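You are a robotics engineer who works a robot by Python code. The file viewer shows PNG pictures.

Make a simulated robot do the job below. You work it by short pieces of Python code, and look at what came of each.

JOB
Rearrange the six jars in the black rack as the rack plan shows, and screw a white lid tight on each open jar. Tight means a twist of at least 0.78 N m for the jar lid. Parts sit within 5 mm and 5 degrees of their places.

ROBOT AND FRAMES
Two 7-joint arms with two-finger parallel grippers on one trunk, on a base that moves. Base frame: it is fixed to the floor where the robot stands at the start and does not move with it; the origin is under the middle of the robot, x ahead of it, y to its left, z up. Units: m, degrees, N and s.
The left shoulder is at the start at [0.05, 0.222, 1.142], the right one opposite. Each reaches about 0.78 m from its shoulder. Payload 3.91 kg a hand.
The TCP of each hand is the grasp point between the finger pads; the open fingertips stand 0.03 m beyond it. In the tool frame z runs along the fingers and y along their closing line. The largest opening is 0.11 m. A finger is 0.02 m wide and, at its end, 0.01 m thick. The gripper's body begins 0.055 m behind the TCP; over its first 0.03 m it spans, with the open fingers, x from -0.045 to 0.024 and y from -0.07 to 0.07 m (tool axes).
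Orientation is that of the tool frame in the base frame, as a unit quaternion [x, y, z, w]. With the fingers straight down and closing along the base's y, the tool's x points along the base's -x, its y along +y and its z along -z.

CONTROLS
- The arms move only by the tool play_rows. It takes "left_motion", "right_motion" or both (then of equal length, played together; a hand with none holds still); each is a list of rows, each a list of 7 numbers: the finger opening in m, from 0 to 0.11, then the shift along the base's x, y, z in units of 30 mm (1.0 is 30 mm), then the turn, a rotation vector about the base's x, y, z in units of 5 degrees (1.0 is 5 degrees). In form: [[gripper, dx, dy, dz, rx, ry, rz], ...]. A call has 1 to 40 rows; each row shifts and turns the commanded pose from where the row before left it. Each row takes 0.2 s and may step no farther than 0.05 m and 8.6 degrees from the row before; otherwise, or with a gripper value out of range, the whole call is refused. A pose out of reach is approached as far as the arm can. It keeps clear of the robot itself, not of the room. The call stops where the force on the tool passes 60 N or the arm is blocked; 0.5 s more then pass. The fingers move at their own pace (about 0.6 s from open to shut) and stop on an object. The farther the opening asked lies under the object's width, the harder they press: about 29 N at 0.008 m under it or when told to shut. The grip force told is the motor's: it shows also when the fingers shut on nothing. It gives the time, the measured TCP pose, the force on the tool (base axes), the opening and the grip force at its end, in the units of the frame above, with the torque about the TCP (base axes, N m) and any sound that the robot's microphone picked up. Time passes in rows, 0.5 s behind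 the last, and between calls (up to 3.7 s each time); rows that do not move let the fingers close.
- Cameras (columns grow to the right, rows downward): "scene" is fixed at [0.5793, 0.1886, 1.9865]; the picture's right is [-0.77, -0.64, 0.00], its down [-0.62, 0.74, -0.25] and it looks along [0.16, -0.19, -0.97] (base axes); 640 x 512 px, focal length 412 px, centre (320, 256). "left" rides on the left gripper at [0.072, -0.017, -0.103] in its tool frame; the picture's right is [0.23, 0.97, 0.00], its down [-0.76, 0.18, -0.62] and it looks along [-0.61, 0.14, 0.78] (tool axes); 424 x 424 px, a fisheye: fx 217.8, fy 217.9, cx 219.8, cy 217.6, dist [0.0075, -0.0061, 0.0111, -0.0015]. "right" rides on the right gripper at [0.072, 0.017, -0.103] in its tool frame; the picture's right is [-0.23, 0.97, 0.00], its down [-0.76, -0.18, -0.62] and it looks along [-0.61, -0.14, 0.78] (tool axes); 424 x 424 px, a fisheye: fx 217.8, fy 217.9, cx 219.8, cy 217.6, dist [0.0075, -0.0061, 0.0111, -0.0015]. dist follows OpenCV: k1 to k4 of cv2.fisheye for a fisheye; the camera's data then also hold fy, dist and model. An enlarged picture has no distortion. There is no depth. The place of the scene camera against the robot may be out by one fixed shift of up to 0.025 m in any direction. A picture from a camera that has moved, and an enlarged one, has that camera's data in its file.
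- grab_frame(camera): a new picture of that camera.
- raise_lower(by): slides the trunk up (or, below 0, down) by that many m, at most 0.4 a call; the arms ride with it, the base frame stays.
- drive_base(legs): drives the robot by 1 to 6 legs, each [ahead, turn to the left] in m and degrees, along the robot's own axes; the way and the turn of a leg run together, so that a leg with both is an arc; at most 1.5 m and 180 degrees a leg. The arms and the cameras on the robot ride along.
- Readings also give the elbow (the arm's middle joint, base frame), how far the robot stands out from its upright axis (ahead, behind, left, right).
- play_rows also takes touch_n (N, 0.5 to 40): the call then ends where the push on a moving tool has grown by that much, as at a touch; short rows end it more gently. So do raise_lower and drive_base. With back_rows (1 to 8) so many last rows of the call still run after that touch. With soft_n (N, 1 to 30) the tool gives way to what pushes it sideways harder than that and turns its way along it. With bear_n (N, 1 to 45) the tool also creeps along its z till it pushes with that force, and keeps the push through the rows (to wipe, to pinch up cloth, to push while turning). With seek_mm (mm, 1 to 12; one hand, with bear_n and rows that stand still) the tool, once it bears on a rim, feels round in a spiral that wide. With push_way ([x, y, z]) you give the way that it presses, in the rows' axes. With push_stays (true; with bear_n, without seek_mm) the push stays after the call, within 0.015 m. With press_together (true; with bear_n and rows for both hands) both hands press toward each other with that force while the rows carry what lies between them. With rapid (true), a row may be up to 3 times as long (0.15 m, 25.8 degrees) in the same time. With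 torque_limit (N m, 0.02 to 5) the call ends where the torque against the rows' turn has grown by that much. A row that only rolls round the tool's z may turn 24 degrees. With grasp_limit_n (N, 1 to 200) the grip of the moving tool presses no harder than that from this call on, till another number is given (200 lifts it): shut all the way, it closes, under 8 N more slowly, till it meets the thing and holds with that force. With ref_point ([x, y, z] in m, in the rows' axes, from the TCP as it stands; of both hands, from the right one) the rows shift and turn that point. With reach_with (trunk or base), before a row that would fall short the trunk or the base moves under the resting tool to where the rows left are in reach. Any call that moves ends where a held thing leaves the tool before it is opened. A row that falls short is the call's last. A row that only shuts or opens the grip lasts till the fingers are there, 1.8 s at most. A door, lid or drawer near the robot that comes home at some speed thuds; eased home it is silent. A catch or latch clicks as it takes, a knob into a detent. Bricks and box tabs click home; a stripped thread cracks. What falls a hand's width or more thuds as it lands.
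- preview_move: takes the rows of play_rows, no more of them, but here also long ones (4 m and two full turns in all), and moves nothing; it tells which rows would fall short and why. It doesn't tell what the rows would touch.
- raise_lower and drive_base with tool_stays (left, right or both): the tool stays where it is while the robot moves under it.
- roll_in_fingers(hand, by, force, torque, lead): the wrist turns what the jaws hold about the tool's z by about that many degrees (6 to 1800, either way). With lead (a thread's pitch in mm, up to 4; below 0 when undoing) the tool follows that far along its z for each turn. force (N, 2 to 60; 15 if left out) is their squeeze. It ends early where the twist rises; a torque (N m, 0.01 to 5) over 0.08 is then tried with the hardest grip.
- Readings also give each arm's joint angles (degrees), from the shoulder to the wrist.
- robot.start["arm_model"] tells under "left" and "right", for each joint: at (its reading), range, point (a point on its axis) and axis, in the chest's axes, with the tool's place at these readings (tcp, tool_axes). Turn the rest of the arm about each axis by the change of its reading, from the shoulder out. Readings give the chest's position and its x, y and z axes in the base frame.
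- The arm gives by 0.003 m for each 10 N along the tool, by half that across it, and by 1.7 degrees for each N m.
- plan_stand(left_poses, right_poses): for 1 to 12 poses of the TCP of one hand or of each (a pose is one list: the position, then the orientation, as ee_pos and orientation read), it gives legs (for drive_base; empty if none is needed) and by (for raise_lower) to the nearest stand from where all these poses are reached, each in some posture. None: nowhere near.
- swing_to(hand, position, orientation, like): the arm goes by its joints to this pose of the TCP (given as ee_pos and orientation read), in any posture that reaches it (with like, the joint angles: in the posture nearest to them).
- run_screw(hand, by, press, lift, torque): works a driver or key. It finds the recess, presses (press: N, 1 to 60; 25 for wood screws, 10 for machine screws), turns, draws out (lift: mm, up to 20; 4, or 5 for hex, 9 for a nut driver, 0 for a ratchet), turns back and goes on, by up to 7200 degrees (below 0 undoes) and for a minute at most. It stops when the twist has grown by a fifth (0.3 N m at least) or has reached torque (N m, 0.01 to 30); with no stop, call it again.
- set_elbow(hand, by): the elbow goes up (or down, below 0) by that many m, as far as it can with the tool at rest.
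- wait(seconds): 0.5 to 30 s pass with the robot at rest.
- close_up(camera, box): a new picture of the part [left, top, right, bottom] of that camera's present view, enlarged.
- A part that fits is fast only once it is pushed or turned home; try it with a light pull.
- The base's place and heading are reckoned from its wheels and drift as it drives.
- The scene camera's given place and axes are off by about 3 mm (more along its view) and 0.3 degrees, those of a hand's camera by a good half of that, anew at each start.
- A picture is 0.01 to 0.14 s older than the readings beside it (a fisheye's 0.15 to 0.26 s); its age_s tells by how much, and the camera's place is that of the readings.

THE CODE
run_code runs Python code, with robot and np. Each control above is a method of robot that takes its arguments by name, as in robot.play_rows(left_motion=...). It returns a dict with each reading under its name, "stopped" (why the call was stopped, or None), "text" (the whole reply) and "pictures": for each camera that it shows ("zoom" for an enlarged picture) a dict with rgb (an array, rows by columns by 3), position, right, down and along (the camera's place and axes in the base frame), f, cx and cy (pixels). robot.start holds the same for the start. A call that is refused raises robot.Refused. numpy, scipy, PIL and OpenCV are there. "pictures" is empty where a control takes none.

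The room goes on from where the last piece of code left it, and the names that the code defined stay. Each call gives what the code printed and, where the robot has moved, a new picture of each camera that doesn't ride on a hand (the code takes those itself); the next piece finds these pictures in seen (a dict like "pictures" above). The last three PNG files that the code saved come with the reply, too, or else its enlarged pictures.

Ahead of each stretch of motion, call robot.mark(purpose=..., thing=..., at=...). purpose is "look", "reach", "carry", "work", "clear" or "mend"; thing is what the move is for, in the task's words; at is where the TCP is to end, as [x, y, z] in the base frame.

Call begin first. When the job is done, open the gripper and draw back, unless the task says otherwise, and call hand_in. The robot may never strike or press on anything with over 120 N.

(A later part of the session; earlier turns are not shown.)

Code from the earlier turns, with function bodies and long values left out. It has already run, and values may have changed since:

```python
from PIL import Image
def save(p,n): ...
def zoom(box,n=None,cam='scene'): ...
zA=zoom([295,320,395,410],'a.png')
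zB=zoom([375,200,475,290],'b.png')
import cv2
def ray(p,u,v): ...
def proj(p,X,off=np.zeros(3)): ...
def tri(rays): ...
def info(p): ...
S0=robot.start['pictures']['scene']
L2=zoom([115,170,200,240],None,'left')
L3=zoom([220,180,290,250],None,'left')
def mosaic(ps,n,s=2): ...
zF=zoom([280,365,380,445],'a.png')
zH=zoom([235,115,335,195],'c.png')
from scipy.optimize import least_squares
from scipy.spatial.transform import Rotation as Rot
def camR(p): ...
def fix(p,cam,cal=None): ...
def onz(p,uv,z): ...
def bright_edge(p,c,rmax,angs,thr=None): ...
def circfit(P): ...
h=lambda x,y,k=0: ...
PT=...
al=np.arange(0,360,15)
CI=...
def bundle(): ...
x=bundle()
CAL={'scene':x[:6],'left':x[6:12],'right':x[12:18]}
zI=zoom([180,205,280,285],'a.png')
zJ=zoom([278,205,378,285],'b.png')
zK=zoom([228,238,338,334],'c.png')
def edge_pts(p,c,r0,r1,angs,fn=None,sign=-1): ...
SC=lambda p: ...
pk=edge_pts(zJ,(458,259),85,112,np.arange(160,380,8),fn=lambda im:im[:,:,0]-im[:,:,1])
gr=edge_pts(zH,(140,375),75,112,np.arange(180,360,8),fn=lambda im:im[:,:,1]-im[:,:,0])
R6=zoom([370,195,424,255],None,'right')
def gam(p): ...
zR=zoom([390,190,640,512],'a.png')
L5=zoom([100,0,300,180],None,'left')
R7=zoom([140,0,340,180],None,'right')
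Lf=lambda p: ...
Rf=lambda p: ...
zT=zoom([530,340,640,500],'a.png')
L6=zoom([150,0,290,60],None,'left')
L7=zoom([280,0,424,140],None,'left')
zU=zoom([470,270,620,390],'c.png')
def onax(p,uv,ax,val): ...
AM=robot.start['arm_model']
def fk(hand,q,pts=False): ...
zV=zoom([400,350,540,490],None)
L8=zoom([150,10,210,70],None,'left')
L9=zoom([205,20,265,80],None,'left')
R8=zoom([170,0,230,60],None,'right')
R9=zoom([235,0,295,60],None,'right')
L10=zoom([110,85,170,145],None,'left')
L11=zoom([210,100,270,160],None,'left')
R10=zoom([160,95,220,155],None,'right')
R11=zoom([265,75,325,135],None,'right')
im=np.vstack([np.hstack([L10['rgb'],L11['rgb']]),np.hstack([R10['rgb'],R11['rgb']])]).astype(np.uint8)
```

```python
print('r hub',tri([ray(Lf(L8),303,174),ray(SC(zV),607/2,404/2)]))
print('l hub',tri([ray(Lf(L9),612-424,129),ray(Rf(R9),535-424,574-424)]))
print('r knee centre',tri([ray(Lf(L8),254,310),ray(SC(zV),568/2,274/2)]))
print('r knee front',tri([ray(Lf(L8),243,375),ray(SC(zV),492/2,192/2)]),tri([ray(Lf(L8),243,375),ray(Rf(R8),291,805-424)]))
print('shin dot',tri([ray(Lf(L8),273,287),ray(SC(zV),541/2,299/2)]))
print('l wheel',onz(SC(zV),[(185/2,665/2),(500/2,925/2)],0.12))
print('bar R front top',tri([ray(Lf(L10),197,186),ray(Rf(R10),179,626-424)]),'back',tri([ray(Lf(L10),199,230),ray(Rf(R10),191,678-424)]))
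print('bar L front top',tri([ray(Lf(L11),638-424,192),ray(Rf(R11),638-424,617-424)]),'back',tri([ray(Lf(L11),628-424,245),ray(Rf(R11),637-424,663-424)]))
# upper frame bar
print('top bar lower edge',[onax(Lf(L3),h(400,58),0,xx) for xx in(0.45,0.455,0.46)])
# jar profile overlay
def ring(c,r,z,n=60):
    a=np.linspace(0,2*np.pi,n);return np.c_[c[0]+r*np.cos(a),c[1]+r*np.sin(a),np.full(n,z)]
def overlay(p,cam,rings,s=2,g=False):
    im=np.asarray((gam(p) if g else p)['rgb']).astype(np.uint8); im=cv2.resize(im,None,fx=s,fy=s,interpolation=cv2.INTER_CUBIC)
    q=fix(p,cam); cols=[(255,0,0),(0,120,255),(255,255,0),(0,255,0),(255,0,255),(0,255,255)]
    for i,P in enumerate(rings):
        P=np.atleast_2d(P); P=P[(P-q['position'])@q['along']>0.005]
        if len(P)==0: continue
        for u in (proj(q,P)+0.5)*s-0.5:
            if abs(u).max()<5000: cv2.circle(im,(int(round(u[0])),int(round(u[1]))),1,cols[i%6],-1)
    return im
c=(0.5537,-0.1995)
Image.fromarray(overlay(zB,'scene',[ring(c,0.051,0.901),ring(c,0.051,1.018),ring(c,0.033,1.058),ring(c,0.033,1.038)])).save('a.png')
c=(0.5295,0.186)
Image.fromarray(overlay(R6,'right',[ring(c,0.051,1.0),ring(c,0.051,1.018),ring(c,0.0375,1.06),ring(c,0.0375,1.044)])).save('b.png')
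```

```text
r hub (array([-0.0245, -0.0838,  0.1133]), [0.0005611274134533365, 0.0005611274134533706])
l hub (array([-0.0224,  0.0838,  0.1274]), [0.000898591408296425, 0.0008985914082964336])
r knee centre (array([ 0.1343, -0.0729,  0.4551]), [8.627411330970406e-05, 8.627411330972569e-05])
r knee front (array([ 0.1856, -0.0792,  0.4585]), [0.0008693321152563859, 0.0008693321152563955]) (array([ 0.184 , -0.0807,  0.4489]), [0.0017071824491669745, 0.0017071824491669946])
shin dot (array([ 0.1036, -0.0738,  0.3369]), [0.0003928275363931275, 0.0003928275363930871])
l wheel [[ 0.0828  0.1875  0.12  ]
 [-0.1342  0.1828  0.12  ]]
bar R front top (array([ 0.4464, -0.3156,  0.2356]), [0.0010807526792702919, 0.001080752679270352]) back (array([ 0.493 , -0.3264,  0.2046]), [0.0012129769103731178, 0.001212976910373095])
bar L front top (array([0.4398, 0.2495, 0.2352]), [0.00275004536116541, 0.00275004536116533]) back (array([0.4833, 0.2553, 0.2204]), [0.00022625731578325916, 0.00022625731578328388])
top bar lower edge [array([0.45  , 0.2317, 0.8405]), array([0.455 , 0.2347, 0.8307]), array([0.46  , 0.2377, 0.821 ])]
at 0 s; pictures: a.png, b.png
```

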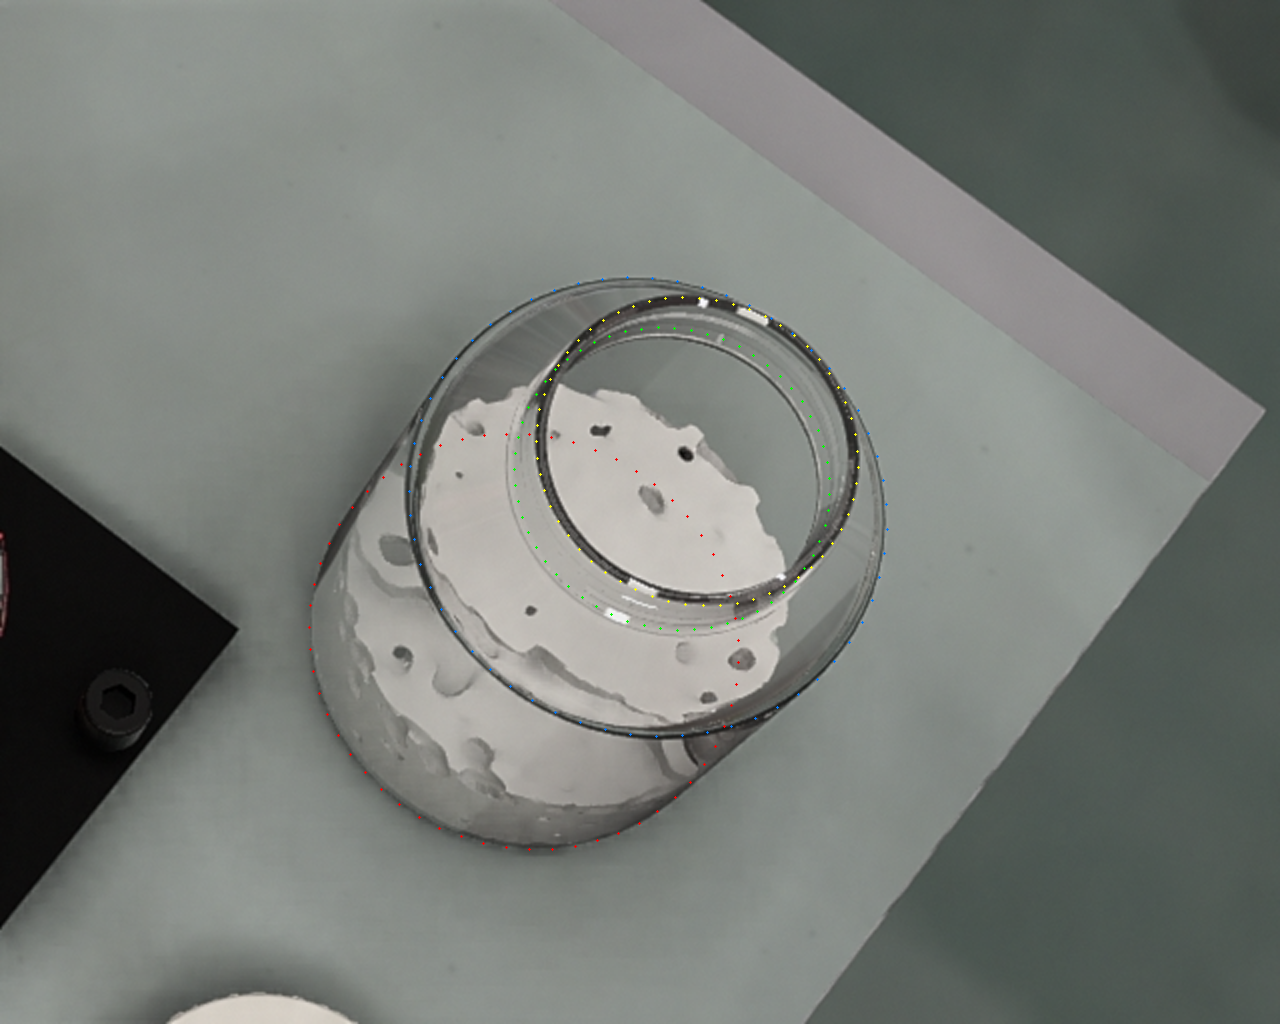

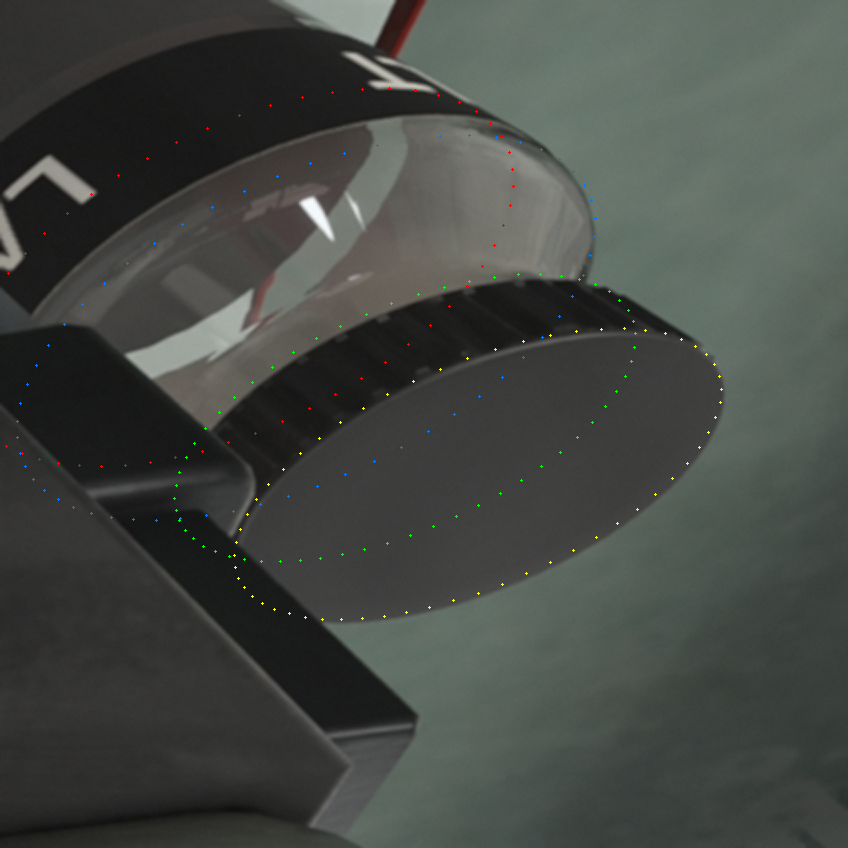

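```python
ST=dict(robot.start); GR={'left':0.11,'right':0.11}
def upd(r):
    for k,v in r.items():
        if k!='pictures': ST[k]=v
    return r
def pose(hd): return np.array(ST[hd+'_ee_pos'],float),Rot.from_quat(ST[hd+'_orientation'])
def ori(tilt,yaw,far=False):
    R=Rot.from_euler('z',yaw,degrees=True)*Rot.from_euler('y',-tilt,degrees=True)*Rot.from_quat([0,1,0,0])
    return R*Rot.from_euler('z',180,degrees=True) if far else R
def mkrows(start,wps,g0,v=0.04,w=7.5,blend=2,n=None):
    # wps: (pos,Rot or None,grip or None); eased, corner-rounded rows
    P=[np.array(start[0],float)];R=[start[1]];G=[g0]
    for wp in wps:
        P.append(np.array(wp[0],float));R.append(wp[1] if len(wp)>1 and wp[1] is not None else R[-1]);G.append(wp[2] if len(wp)>2 and wp[2] is not None else G[-1])
    L=[max(np.linalg.norm(P[i+1]-P[i])/v,np.degrees((R[i+1]*R[i].inv()).magnitude())/w,1e-3) for i in range(len(wps))]
    S=np.r_[0,np.cumsum(L)]; N=n or int(np.ceil(S[-1]+blend))
    sp=np.minimum(1,np.minimum(np.arange(1,N+1),np.arange(N,0,-1))/(blend+1)); s=np.cumsum(sp)/sp.sum()*S[-1]
    rows=[];pp,pr=P[0],R[0]
    for si in s:
        i=min(np.searchsorted(S,si-1e-9)-1,len(L)-1);i=max(i,0);t=(si-S[i])/L[i]
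        p=P[i]+t*(P[i+1]-P[i]); r=Rot.from_rotvec(t*(R[i+1]*R[i].inv()).as_rotvec())*R[i]
        rows.append([float(G[i+1])]+[float(a) for a in (p-pp)/0.03]+[float(a) for a in np.degrees((r*pr.inv()).as_rotvec())/5]);pp,pr=p,r
    return rows
def show(r,hds=('left','right')):
    print('t',r.get('clock'),'stopped:',r.get('stopped'),'chest',r.get('chest position'),'base',r.get('robot x, y, heading'))
    for hd in hds:
        if hd+'_ee_pos' not in r: continue
        M=Rot.from_quat(r[hd+'_orientation']).as_matrix()
        print(hd,r[hd+'_ee_pos'],'z',M[:,2],'y',M[:,1],'\n  F',r[hd+'_wrist_force'],'T',r[hd+'_wrist_torque'],'gap',r[hd+'_finger_gap'],r[hd+'_finger_force'],'q',r.get(hd+'_joint angles'),'elb',r.get(hd+'_elbow'))
    known=set(robot.start.keys())
    for ln in r['text'].split('\n'):
        if ln.split(':')[0] not in known: print('  >>',ln)
def go(hd,wps,v=0.04,w=7.5,blend=2,extra=[],**kw):
    rows=mkrows(pose(hd),wps,GR[hd],v,w,blend)+extra
    for i in range(0,len(rows),40):
        r=upd(robot.play_rows(**{hd+'_motion':rows[i:i+40]},**kw)); GR[hd]=rows[i:i+40][-1][0]
        if r['stopped']: break
    show(r,(hd,)); return r
def grip(hd,g,**kw):
    r=upd(robot.play_rows(**{hd+'_motion':[[g,0,0,0,0,0,0]]},**kw)); GR[hd]=g; show(r,(hd,)); return r
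def prev(hd,wps,off=np.zeros(3)):
    p,R=pose(hd);rows=[]
    for wp in wps:
        p2=np.array(wp[0])-off;R2=wp[1] if len(wp)>1 and wp[1] is not None else R
        rows.append([GR[hd]]+[float(a) for a in (p2-p)/0.03]+[float(a) for a in np.degrees((R2*R.inv()).as_rotvec())/5]);p,R=p2,R2
    try: t=robot.preview_move(**{hd+'_motion':rows})['text']
    except robot.Refused as e: t='REFUSED '+str(e)
    print(t)
SL={'BL':np.array([0.9728,0.0988]),'MR':np.array([0.8315,-0.0655]),'ML':np.array([0.830,0.0972]),'FL':np.array([0.687,0.0957]),'FR':np.array([0.6888,-0.067]),'BR':np.array([0.9745,-0.064])}
def tcp(c,zc,R,s=0.021):  # TCP so that the pad point s beyond it lies on the jar axis at height zc
    return np.r_[c[:2],zc]-s*R.as_matrix()[:,2]
OFF=np.array([0.345,0,0.08]); U=np.array([0,0,1.])
R=ori(20,0)
prev('left',[(tcp([0.528,0.184],1.052,R)+OFF,R),(tcp([0.87,0.225],1.15,R),R),(tcp([0.97,0.2],1.1,R),R),(tcp(SL['BL'],1.08,R),R),(tcp(SL['BL'],1.052,R),R)],OFF)
R=ori(20,5)
prev('right',[(tcp(SL[a],z,R),R) for a,z in [('ML',1.1),('ML',1.05),('MR',1.08),('MR',1.05),('FR',1.1),('FR',1.05),('FR',1.23),('ML',1.23),('ML',1.05),('FL',1.1),('FL',1.05),('FR',1.05),('BR',1.1),('BR',1.05),('BR',1.23),('FL',1.23),('FL',1.05)]],OFF)
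R=ori(78,90,True);R2_=ori(78,75,True)
prev('right',[([0.66,-0.33,1.18],ori(20,90,True)),([0.554,-0.31,1.02],R),([0.554,-0.205,0.985],R),([0.6,-0.205,1.03],R),([0.95,-0.2,1.03],R2_),([0.973,-0.07,1.01],R2_),([0.973,-0.07,0.985],R2_)],OFF)
```

```text
every row is in reach
right hand would fall short: row 10, 16, 17 (row 10: the arm would meet the other arm; short by 0.034 m and 0.0 degrees; another posture of the arm reaches the last pose; with reach_with the robot looks for a place from which the rows are in reach)
every row is in reach
at 0 s; pictures: scene
```

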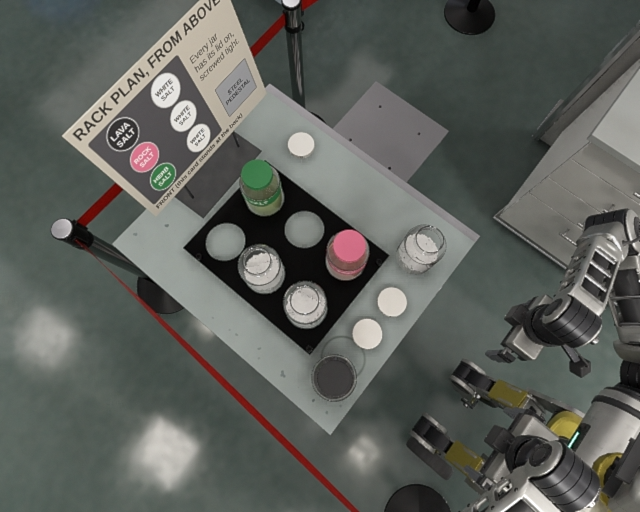

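```python
LID={'A':np.array([0.5261,-0.0587]),'B':np.array([0.5251,0.0468]),'C':np.array([1.0016,-0.2521])}
for t in (28,33):
    W=[(tcp([0.75,0.2],1.15,ori(20,0)),ori(20,0)),(tcp([0.75,0.2],1.15,ori(t,-90,True)),ori(t,-90,True))]
    for y in (-20,20,0,-20,-40,-60):
        R=ori(t,y,True);W.append((tcp(SL['BR'],1.055,R),R))
    prev('left',W,OFF)
W=[(tcp([0.75,0.2],1.15,ori(20,0)),ori(20,0))]+[(tcp(SL['MR'],1.055,ori(0,y)),ori(0,y)) for y in (0,90,180,270,180,90,0,-40)]
prev('left',W,OFF)
R=ori(25,0)
prev('right',[(tcp(LID['C'],1.0,R),R),(tcp(LID['C'],0.912,R),R),(tcp(LID['C'],1.1,R),R),(tcp(SL['MR'],1.1,R),R)],OFF)
```

```text
every row is in reach
every row is in reach
every row is in reach
every row is in reach
at 0 s; pictures: scene
```

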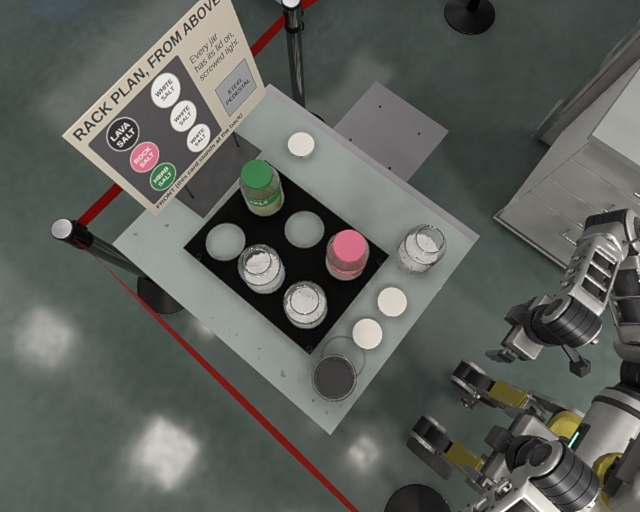

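```python
RL=ori(20,0); g=tcp([0.528,0.184],1.052,RL)
robot.mark(purpose='reach',thing='lava salt jar',at=[float(a) for a in g])
r=go('left',[(g-0.048*RL.as_matrix()[:,2],RL,0.10)])
def hand(hd): return robot.grab_frame(camera=hd)['pictures'][hd]
p1=hand('left'); mosaic([p1],'a.png')
L12=zoom([130,140,320,280],None,'left')
c=(0.528,0.184)
Image.fromarray(overlay(L12,'left',[ring(c,0.051,0.901),ring(c,0.051,1.018),ring(c,0.0375,1.06),ring(c,0.0375,1.044)])).save('b.png')
```

```text
t 2.5 stopped: None chest [-0.0003, -0.0007, 1.1407] base [0.0013, 0.0029, -0.1]
left [0.5047, 0.1852, 1.1181] z [ 0.3445  0.0049 -0.9388] y [0.0049 1.     0.007 ] 
  F [-0.1, -0.1, -0.7] T [0.04, 0.01, 0.01] gap 0.1 0.2 q [113.7, 42.0, -92.6, 96.3, -87.5, 89.7, -126.0] elb [0.2675, 0.4043, 1.2351]
  >> left joints allow a turn about the tool's z of: [40.0, -300.0]
at 2 s; pictures: scene, a.png, b.png
```

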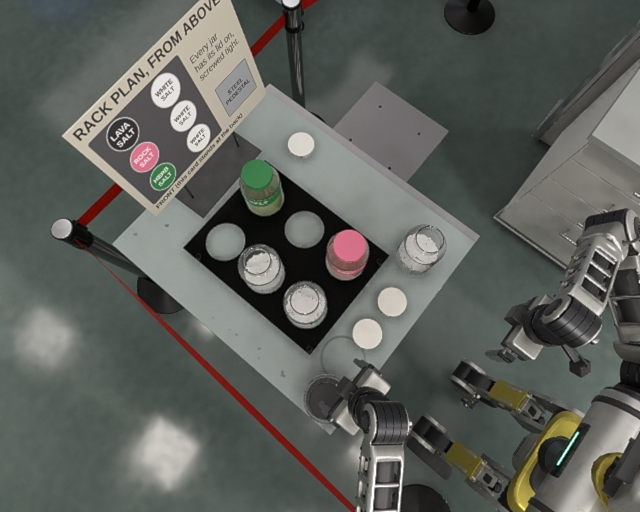

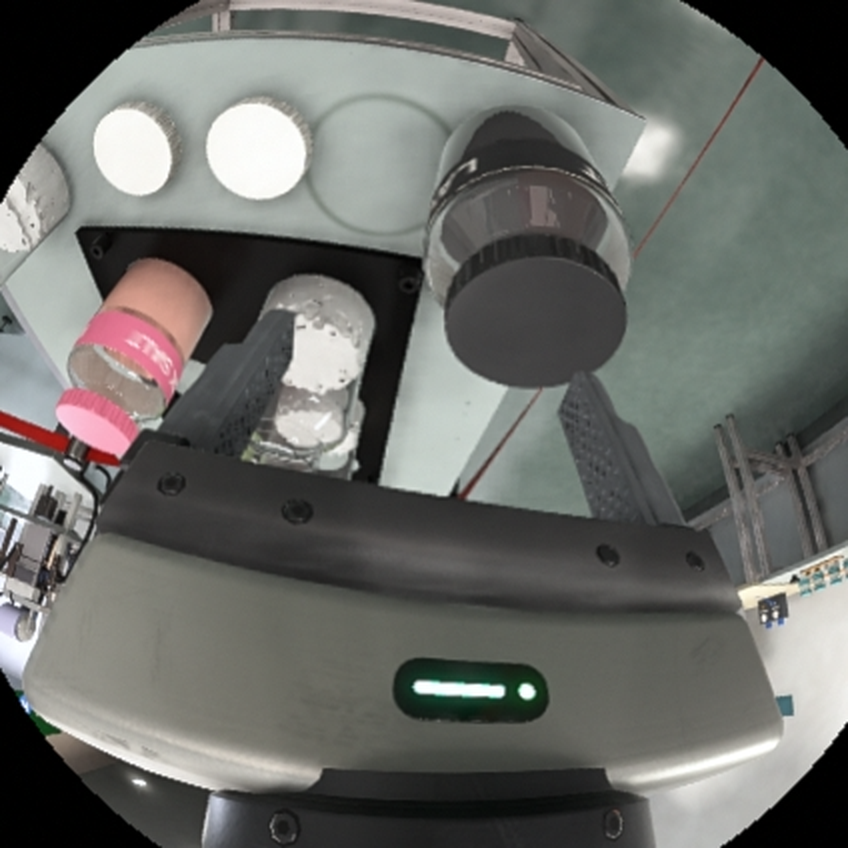

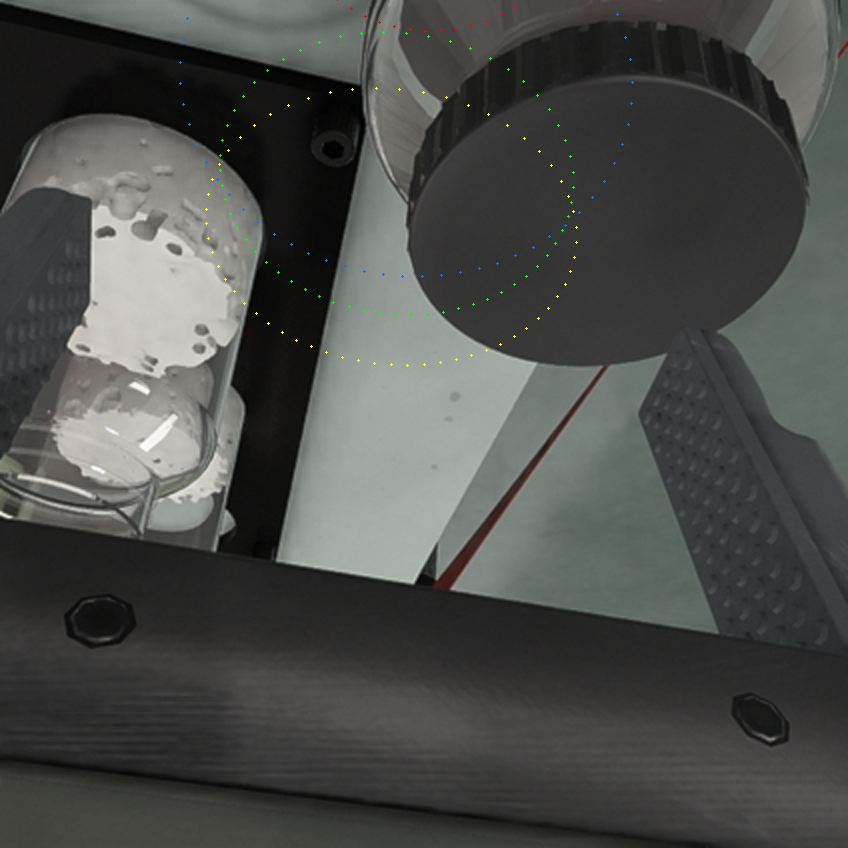

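```python
zA2=zoom([280,350,380,440],None)
L13=zoom([205,45,325,200],None,'left')
lv=[h(*q) for q in [(408,240),(440,155),(520,97),(620,76),(720,97),(785,150),(805,215),(770,290),(600,366),(500,350),(435,305)]]
for z in (1.055,1.06,1.065,1.07): print(z,circfit(onz(Lf(L12),lv,z)))
S1=robot.grab_frame(camera='scene')['pictures']['scene']
d=np.abs(S1['rgb'].astype(float)-S0['rgb']).clip(0,80)*3
Image.fromarray(d.astype(np.uint8)).resize((1280,1024)).save('a.png')
save(zA2,'b.png'); mosaic([L13],'c.png')
L14=zoom([40,40,165,110],None,'left')
for n in 'AB':
    u=proj(Lf(L14),np.r_[LID[n],0.9163])[0]; e=bright_edge(L14,u,130,al); print(n,circfit(onz(Lf(L14),e,0.9163)))
```

```text
1.055 (array([0.5199, 0.2261]), np.float64(0.03928066040818834), np.float64(0.0005091935492153834))
1.06 (array([0.5155, 0.224 ]), np.float64(0.03782554193570359), np.float64(0.0004903309096406961))
1.065 (array([0.511 , 0.2218]), np.float64(0.036370423463213834), np.float64(0.0004714682700659851))
1.07 (array([0.5066, 0.2196]), np.float64(0.034915304990727404), np.float64(0.0004526056304912761))
A (array([ 0.5268, -0.0576]), np.float64(0.03721221439128185), np.float64(0.00016912423422598677))
B (array([0.5261, 0.047 ]), np.float64(0.03729667676939114), np.float64(0.00017473260534440102))
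at 2 s; pictures: a.png, b.png, c.png
```

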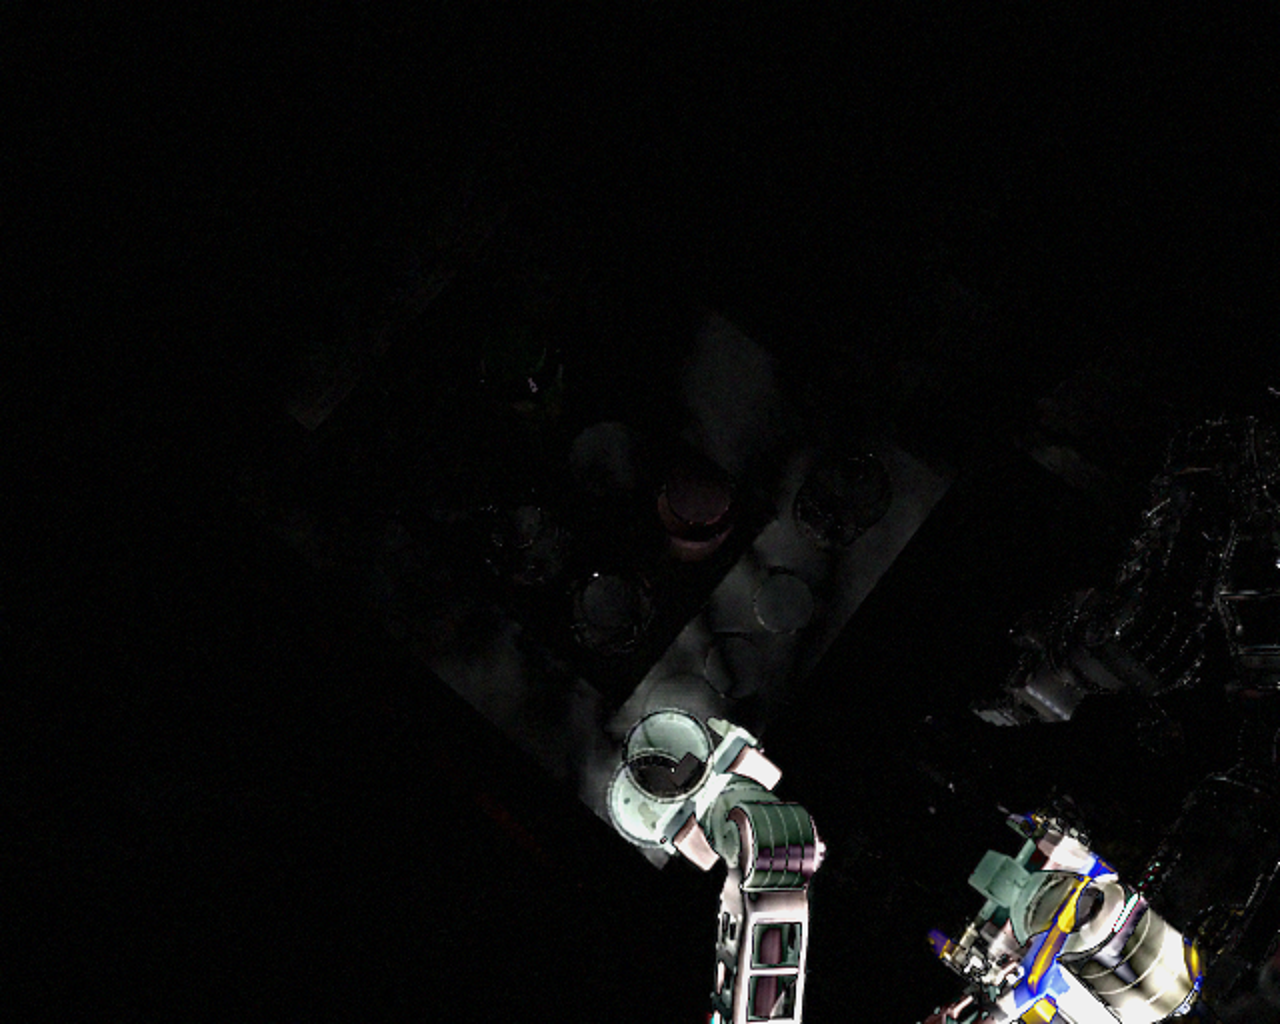

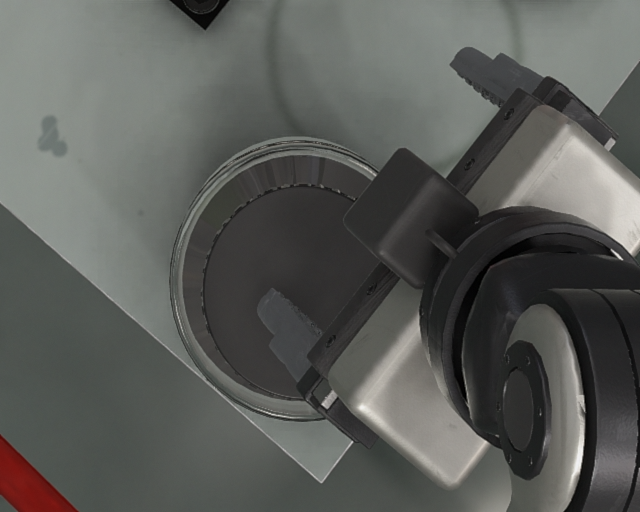

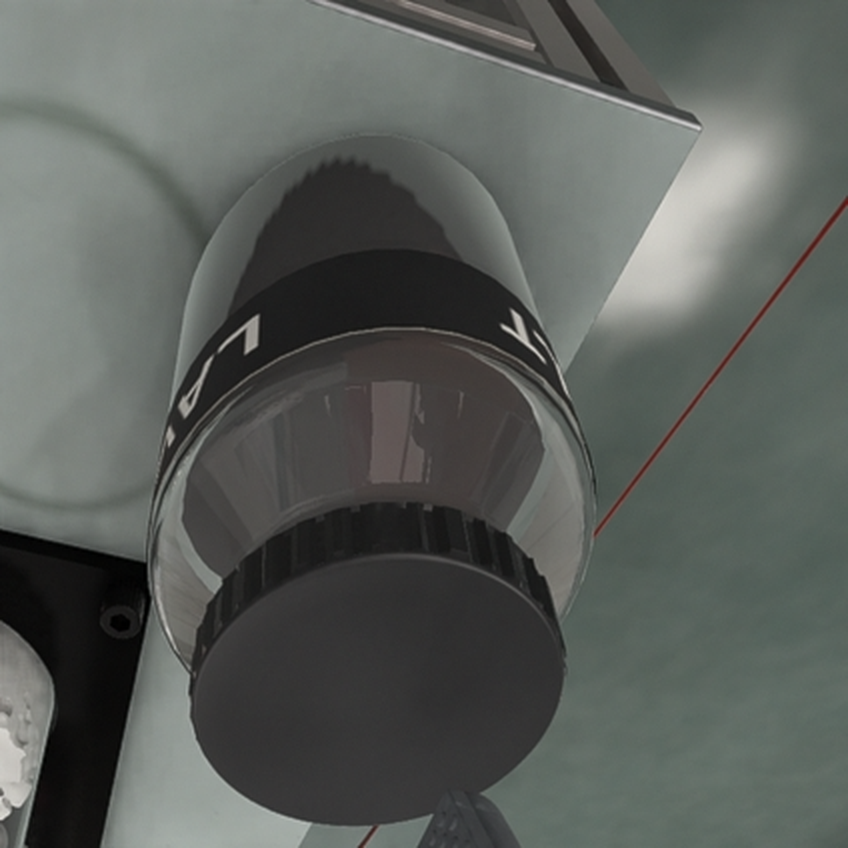

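```python
OBS=[]  # (name, zkey, rkey or None, cam, stand, picture, pixels, sigma)
for n,c,p,uv in PT: OBS.append((n,'zt',None,c,0,p,np.atleast_2d(uv),0.0005))
for n,c,p,uv in CI: OBS.append((n,'zl','rl',c,0,p,uv,0.0007))
def add(n,zk,rk,c,st,p,uv,s=0.0005): OBS.append((n,zk,rk,c,st,p,np.atleast_2d(np.array(uv,float)),s))
for n in 'AB':
    u=proj(Lf(L14),np.r_[LID[n],0.9163])[0]; add('lid'+n,'zl','rl','left',0,L14,bright_edge(L14,u,130,al),0.0007)
add('cFL','zt',None,'left',0,L13,h(703,128))
add('boltFL','zb',None,'scene',0,zA,(116,163)); add('boltFL','zb',None,'left',0,L12,h(333,148))
add('boltFR','zb',None,'scene',0,zB,(58.5,351)); add('boltFR','zb',None,'left',0,L2,h(28,639))
add('boltBL','zb',None,'scene',0,zI,(119,326))
add('lava2','zj','rj','left',0,L12,lv)
add('lava2','zj','rj','scene',0,zA2,[(204,285),(212,245),(245,203),(300,186),(345,197),(215,338),(250,378),(290,396)])
add('lava1','zj','rj','scene',0,zA,[(164,335),(262,230),(361,333),(263,435),(194,260),(333,405)])
add('lava1','zj','rj','right',0,R6,[h(*q) for q in [(723,395),(700,348),(620,335),(500,348),(400,385),(300,457),(245,530),(340,622),(450,603),(560,557),(660,490),(710,435)]],0.001)
add('pink','zj','rj','scene',0,zJ,np.r_[pk,[[458,359]]],0.001); add('green','zj','rj','scene',0,zH,np.r_[gr,[[140,465]]],0.001)
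for n,p,c,near,far in [('BL',zI,(292,236),np.arange(-15,140,6),np.arange(175,310,6)),('MR',zJ,(168,156),np.arange(25,175,6),np.arange(215,350,6))]:
    add('h'+n,'zr','rh','scene',0,p,edge_pts(p,c,100,140,near),0.0007); add('h'+n,'zt','rh','scene',0,p,edge_pts(p,c,100,140,far),0.0007)
add('w1','zm','rm','scene',0,zK,[(357,331),(436,253),(514,330),(435,407)]); add('w2','zm','rm','scene',0,zK,[(104,124),(184,47),(257,118),(178,194)]); add('w3','zm','rm','scene',0,zB,[(268,222),(346,148),(429,228),(351,302)])
K={'zt':0.9004,'zl':0.9163,'rl':0.0375,'zb':0.925,'zj':1.06,'rj':0.0375,'zr':0.9104,'rh':0.0538,'zm':1.058,'rm':0.033}
SO={0:np.zeros(3)}; XY={}; PIV=np.array([0.8,0,0])
def fixs(p,cam,st,cal=None,so=None):
    q=fix(p,cam,cal)
    if cam=='scene' or st==0: return q
    s=(so or SO)[st]; M=Rot.from_euler('z',s[2]).as_matrix()
    q['position']=M@(q['position']-PIV)+PIV+[s[0],s[1],0]
    for k in('right','down','along'): q[k]=M@q[k]
    return q
def bundle2(verbose=True):
    global CAL
    names=sorted({o[0] for o in OBS}); ks=list(K); sts=sorted({o[4] for o in OBS}-{0})
    for n in names:
        if n not in XY:
            o=[o for o in OBS if o[0]==n][0]; P=onz(fix(o[5],o[3]),o[6],K[o[1]]); XY[n]=circfit(P)[0] if o[2] else P[0,:2]
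    x0=np.r_[CAL['scene'],CAL['left'],CAL['right'],[K[k] for k in ks],np.concatenate([XY[n] for n in names]),np.concatenate([SO.get(s,np.zeros(3)) for s in sts]+[[]])]
    def unp(x):
        i=18+len(ks);j=i+2*len(names)
        return {'scene':x[:6],'left':x[6:12],'right':x[12:18]},dict(zip(ks,x[18:i])),dict(zip(names,x[i:j].reshape(-1,2))),{0:np.zeros(3),**dict(zip(sts,x[j:].reshape(-1,3)))}
    def res(x,parts=False):
        cal,k,xy,so=unp(x)
        r=[x[:3]/0.015,x[3:6]/np.radians(.25),x[6:9]/.0012,x[9:12]/np.radians(.17),x[12:15]/.0012,x[15:18]/np.radians(.17),[(k['zj']-k['zm']-0.002)/0.001,(k['zr']-k['zt']-0.0102)/0.001]]
        for s in sts: r.append(so[s]/[0.02,0.02,0.03])
        r2=[]
        for n,zk,rk,c,st,p,uv,sg in OBS:
            P=onz(fixs(p,c,st,cal,so),uv,k[zk])[:,:2]-xy[n]
            r2.append((np.hypot(*P.T)-k[rk])/sg if rk else P.ravel()/sg)
        return r2 if parts else np.concatenate(r+r2)
    s=least_squares(res,x0,x_scale=0.001,loss='soft_l1',f_scale=2); sd=unp(np.sqrt(np.diag(np.linalg.pinv(s.jac.T@s.jac))))
    cal,k,xy,so=unp(s.x); CAL=cal;K.update(k);XY.update(xy);SO.update(so)
    print('cost',round(s.cost,1),len(s.fun),'bad',[(o[0],o[3],round(float(np.sqrt(np.mean(r**2))),1)) for o,r in zip(OBS,res(s.x,True)) if np.mean(r**2)>2])
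    if verbose:
        print(cal);print({a:(round(float(k[a]),4),round(float(sd[1][a]),4)) for a in ks});print(xy);print(so)
bundle2()
```

```text
cost 93.4 466 bad [('cFR', 'left', 2.6), ('cFR', 'scene', 2.6), ('lava2', 'left', 1.8), ('lava2', 'scene', 2.9)]
{'scene': array([ 0.0051, -0.0237, -0.0019, -0.0098,  0.0004,  0.0076]), 'left': array([ 0.0015,  0.0005, -0.0001,  0.0022, -0.0013, -0.001 ]), 'right': array([-0.0008,  0.0017,  0.0014,  0.0014, -0.0007,  0.0032])}
{'zt': (0.8976, 0.0016), 'zl': (0.9133, 0.0016), 'rl': (0.0377, 0.0001), 'zb': (0.9228, 0.0017), 'zj': (1.0608, 0.0013), 'rj': (0.0376, 0.0002), 'zr': (0.9079, 0.0018), 'rh': (0.0539, 0.0002), 'zm': (1.0588, 0.0016), 'rm': (0.0329, 0.0002)}
{'boltBL': array([0.9984, 0.1723]), 'boltFL': array([0.6183, 0.1701]), 'boltFR': array([ 0.6197, -0.1208]), 'cFL': array([0.4462, 0.2947]), 'cFR': array([ 0.4524, -0.3385]), 'green': array([ 0.978, -0.068]), 'hBL': array([0.9776, 0.0967]), 'hMR': array([ 0.8347, -0.0676]), 'lava1': array([0.5306, 0.1817]), 'lava2': array([0.5153, 0.2258]), 'lidA': array([ 0.5284, -0.0602]), 'lidB': array([0.5276, 0.0459]), 'lidC': array([ 1.0039, -0.2544]), 'pink': array([ 0.6922, -0.0704]), 's1': array([0.469 , 0.2263]), 's2': array([0.4855, 0.2603]), 's3': array([0.5294, 0.2599]), 'w1': array([0.6907, 0.0927]), 'w2': array([0.8343, 0.0935]), 'w3': array([ 0.5563, -0.2019])}
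{0: array([0., 0., 0.])}
at 2 s; pictures: none, as the robot has not moved
```

```python
lv2=[h(*q) for q in [(192,700),(225,622),(300,572),(400,553),(490,577),(545,625),(563,685),(525,760),(440,813),(365,826),(270,805),(215,762)]]
CAL={'scene':x[:6],'left':x[6:12],'right':x[12:18]}
print('L13',circfit(onz(Lf(L13),lv2,1.061)),'L12',circfit(onz(Lf(L12),lv,1.061)))
print('scene',circfit(onz(SC(zA2),[(204,285),(212,245),(245,203),(300,186),(345,197),(215,338),(250,378),(290,396)],1.061)))
L15=zoom([205,45,325,200],None,'left'); print(np.abs(L15['rgb'].astype(float)-L13['rgb']).mean()); info(L12);info(L13);info(L15)
c=circfit(onz(Lf(L13),lv2,1.061))[0]
Image.fromarray(overlay(L15,'left',[ring(c,0.051,0.901),ring(c,0.051,1.018),ring(c,0.0375,1.061),ring(c,0.0375,1.045)])).save('b.png')
```

```text
L13 (array([0.5145, 0.2239]), np.float64(0.03746176630356344), np.float64(0.0007419733120713114)) L12 (array([0.5146, 0.2235]), np.float64(0.037534518241211894), np.float64(0.00048655838172573343))
scene (array([0.5117, 0.2297]), np.float64(0.03683877711350485), np.float64(0.0003617204836544878))
4.523787009018631
{'position': array([0.4004, 0.1675, 1.1903]), 'right': array([-0.208 ,  0.9755, -0.071 ]), 'down': array([0.5023, 0.1689, 0.8481]), 'along': array([ 0.8393,  0.1407, -0.5251]), 'f': 434.6, 'cx': 198.5, 'cy': 230.0, 'age_s': 0.202} (424, 424, 3)
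{'position': array([0.4004, 0.1675, 1.1903]), 'right': array([-0.208 ,  0.9755, -0.071 ]), 'down': array([0.5023, 0.1689, 0.8481]), 'along': array([ 0.8393,  0.1407, -0.5251]), 'f': 407.5, 'cx': 90.1, 'cy': 456.9, 'age_s': 0.202} (424, 424, 3)
{'position': array([0.4004, 0.1675, 1.1903]), 'right': array([-0.208 ,  0.9755, -0.071 ]), 'down': array([0.5023, 0.1689, 0.8481]), 'along': array([ 0.8393,  0.1407, -0.5251]), 'f': 407.5, 'cx': 90.1, 'cy': 456.9, 'age_s': 0.202} (424, 424, 3)
at 2 s; pictures: b.png
```

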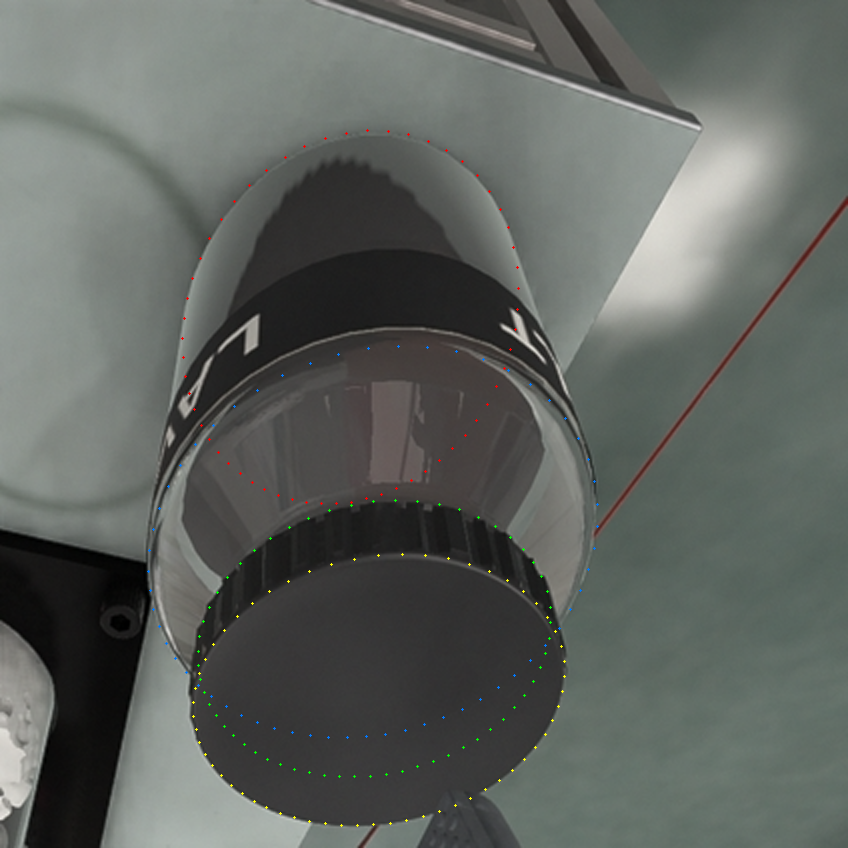

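```python
info(zA2);info(zF);info(zA)
print(onz(SC(zA2),[(322,484),(141,213)],0.9),onz(SC(zF),[(322,447),(119,144)],0.9),onz(SC(zA),[(56,383)],0.9))
print('corner L13',onz(Lf(L13),h(703,128),0.9004))
zA3=zoom([290,365,350,430],None)
Image.fromarray(overlay(zA3,'scene',[ring(c,0.051,0.901),ring(c,0.051,1.018),ring(c,0.0375,1.061)])).save('b.png')
p,R=pose('left');M=R.as_matrix()
tips=np.array([p+M@[sx*0.01,sy*0.05,0.03] for sx in(-1,0,1) for sy in(-1,1)])
Image.fromarray(overlay(zA2,'scene',[tips])).save('a.png')
Image.fromarray(overlay(L12,'left',[tips])).save('c.png')
```

```text
{'position': array([0.5793, 0.1886, 1.9865]), 'right': array([-0.7656, -0.6433,  0.    ]), 'down': array([-0.6236,  0.7421, -0.2456]), 'along': array([ 0.158 , -0.188 , -0.9694]), 'f': 2343.4, 'cx': 263.1, 'cy': -534.8, 'age_s': 0.092} (512, 640, 3)
{'position': array([0.5793, 0.1886, 1.9865]), 'right': array([-0.7656, -0.6433,  0.    ]), 'down': array([-0.6236,  0.7421, -0.2456]), 'along': array([ 0.158 , -0.188 , -0.9694]), 'f': 2636.3, 'cx': 256.0, 'cy': -697.6, 'age_s': 0.066} (512, 640, 3)
{'position': array([0.5793, 0.1886, 1.9865]), 'right': array([-0.7656, -0.6433,  0.    ]), 'down': array([-0.6236,  0.7421, -0.2456]), 'along': array([ 0.158 , -0.188 , -0.9694]), 'f': 2343.4, 'cx': 177.8, 'cy': -364.1, 'age_s': 0.066} (512, 640, 3)
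[[0.4434 0.2941 0.9   ]
 [0.5749 0.2594 0.9   ]] [[0.4438 0.2937 0.9   ]
 [0.5747 0.2594 0.9   ]] [[0.575  0.2591 0.9   ]]
corner L13 [[0.4455 0.2933 0.9004]]
at 2 s; pictures: b.png, a.png, c.png
```

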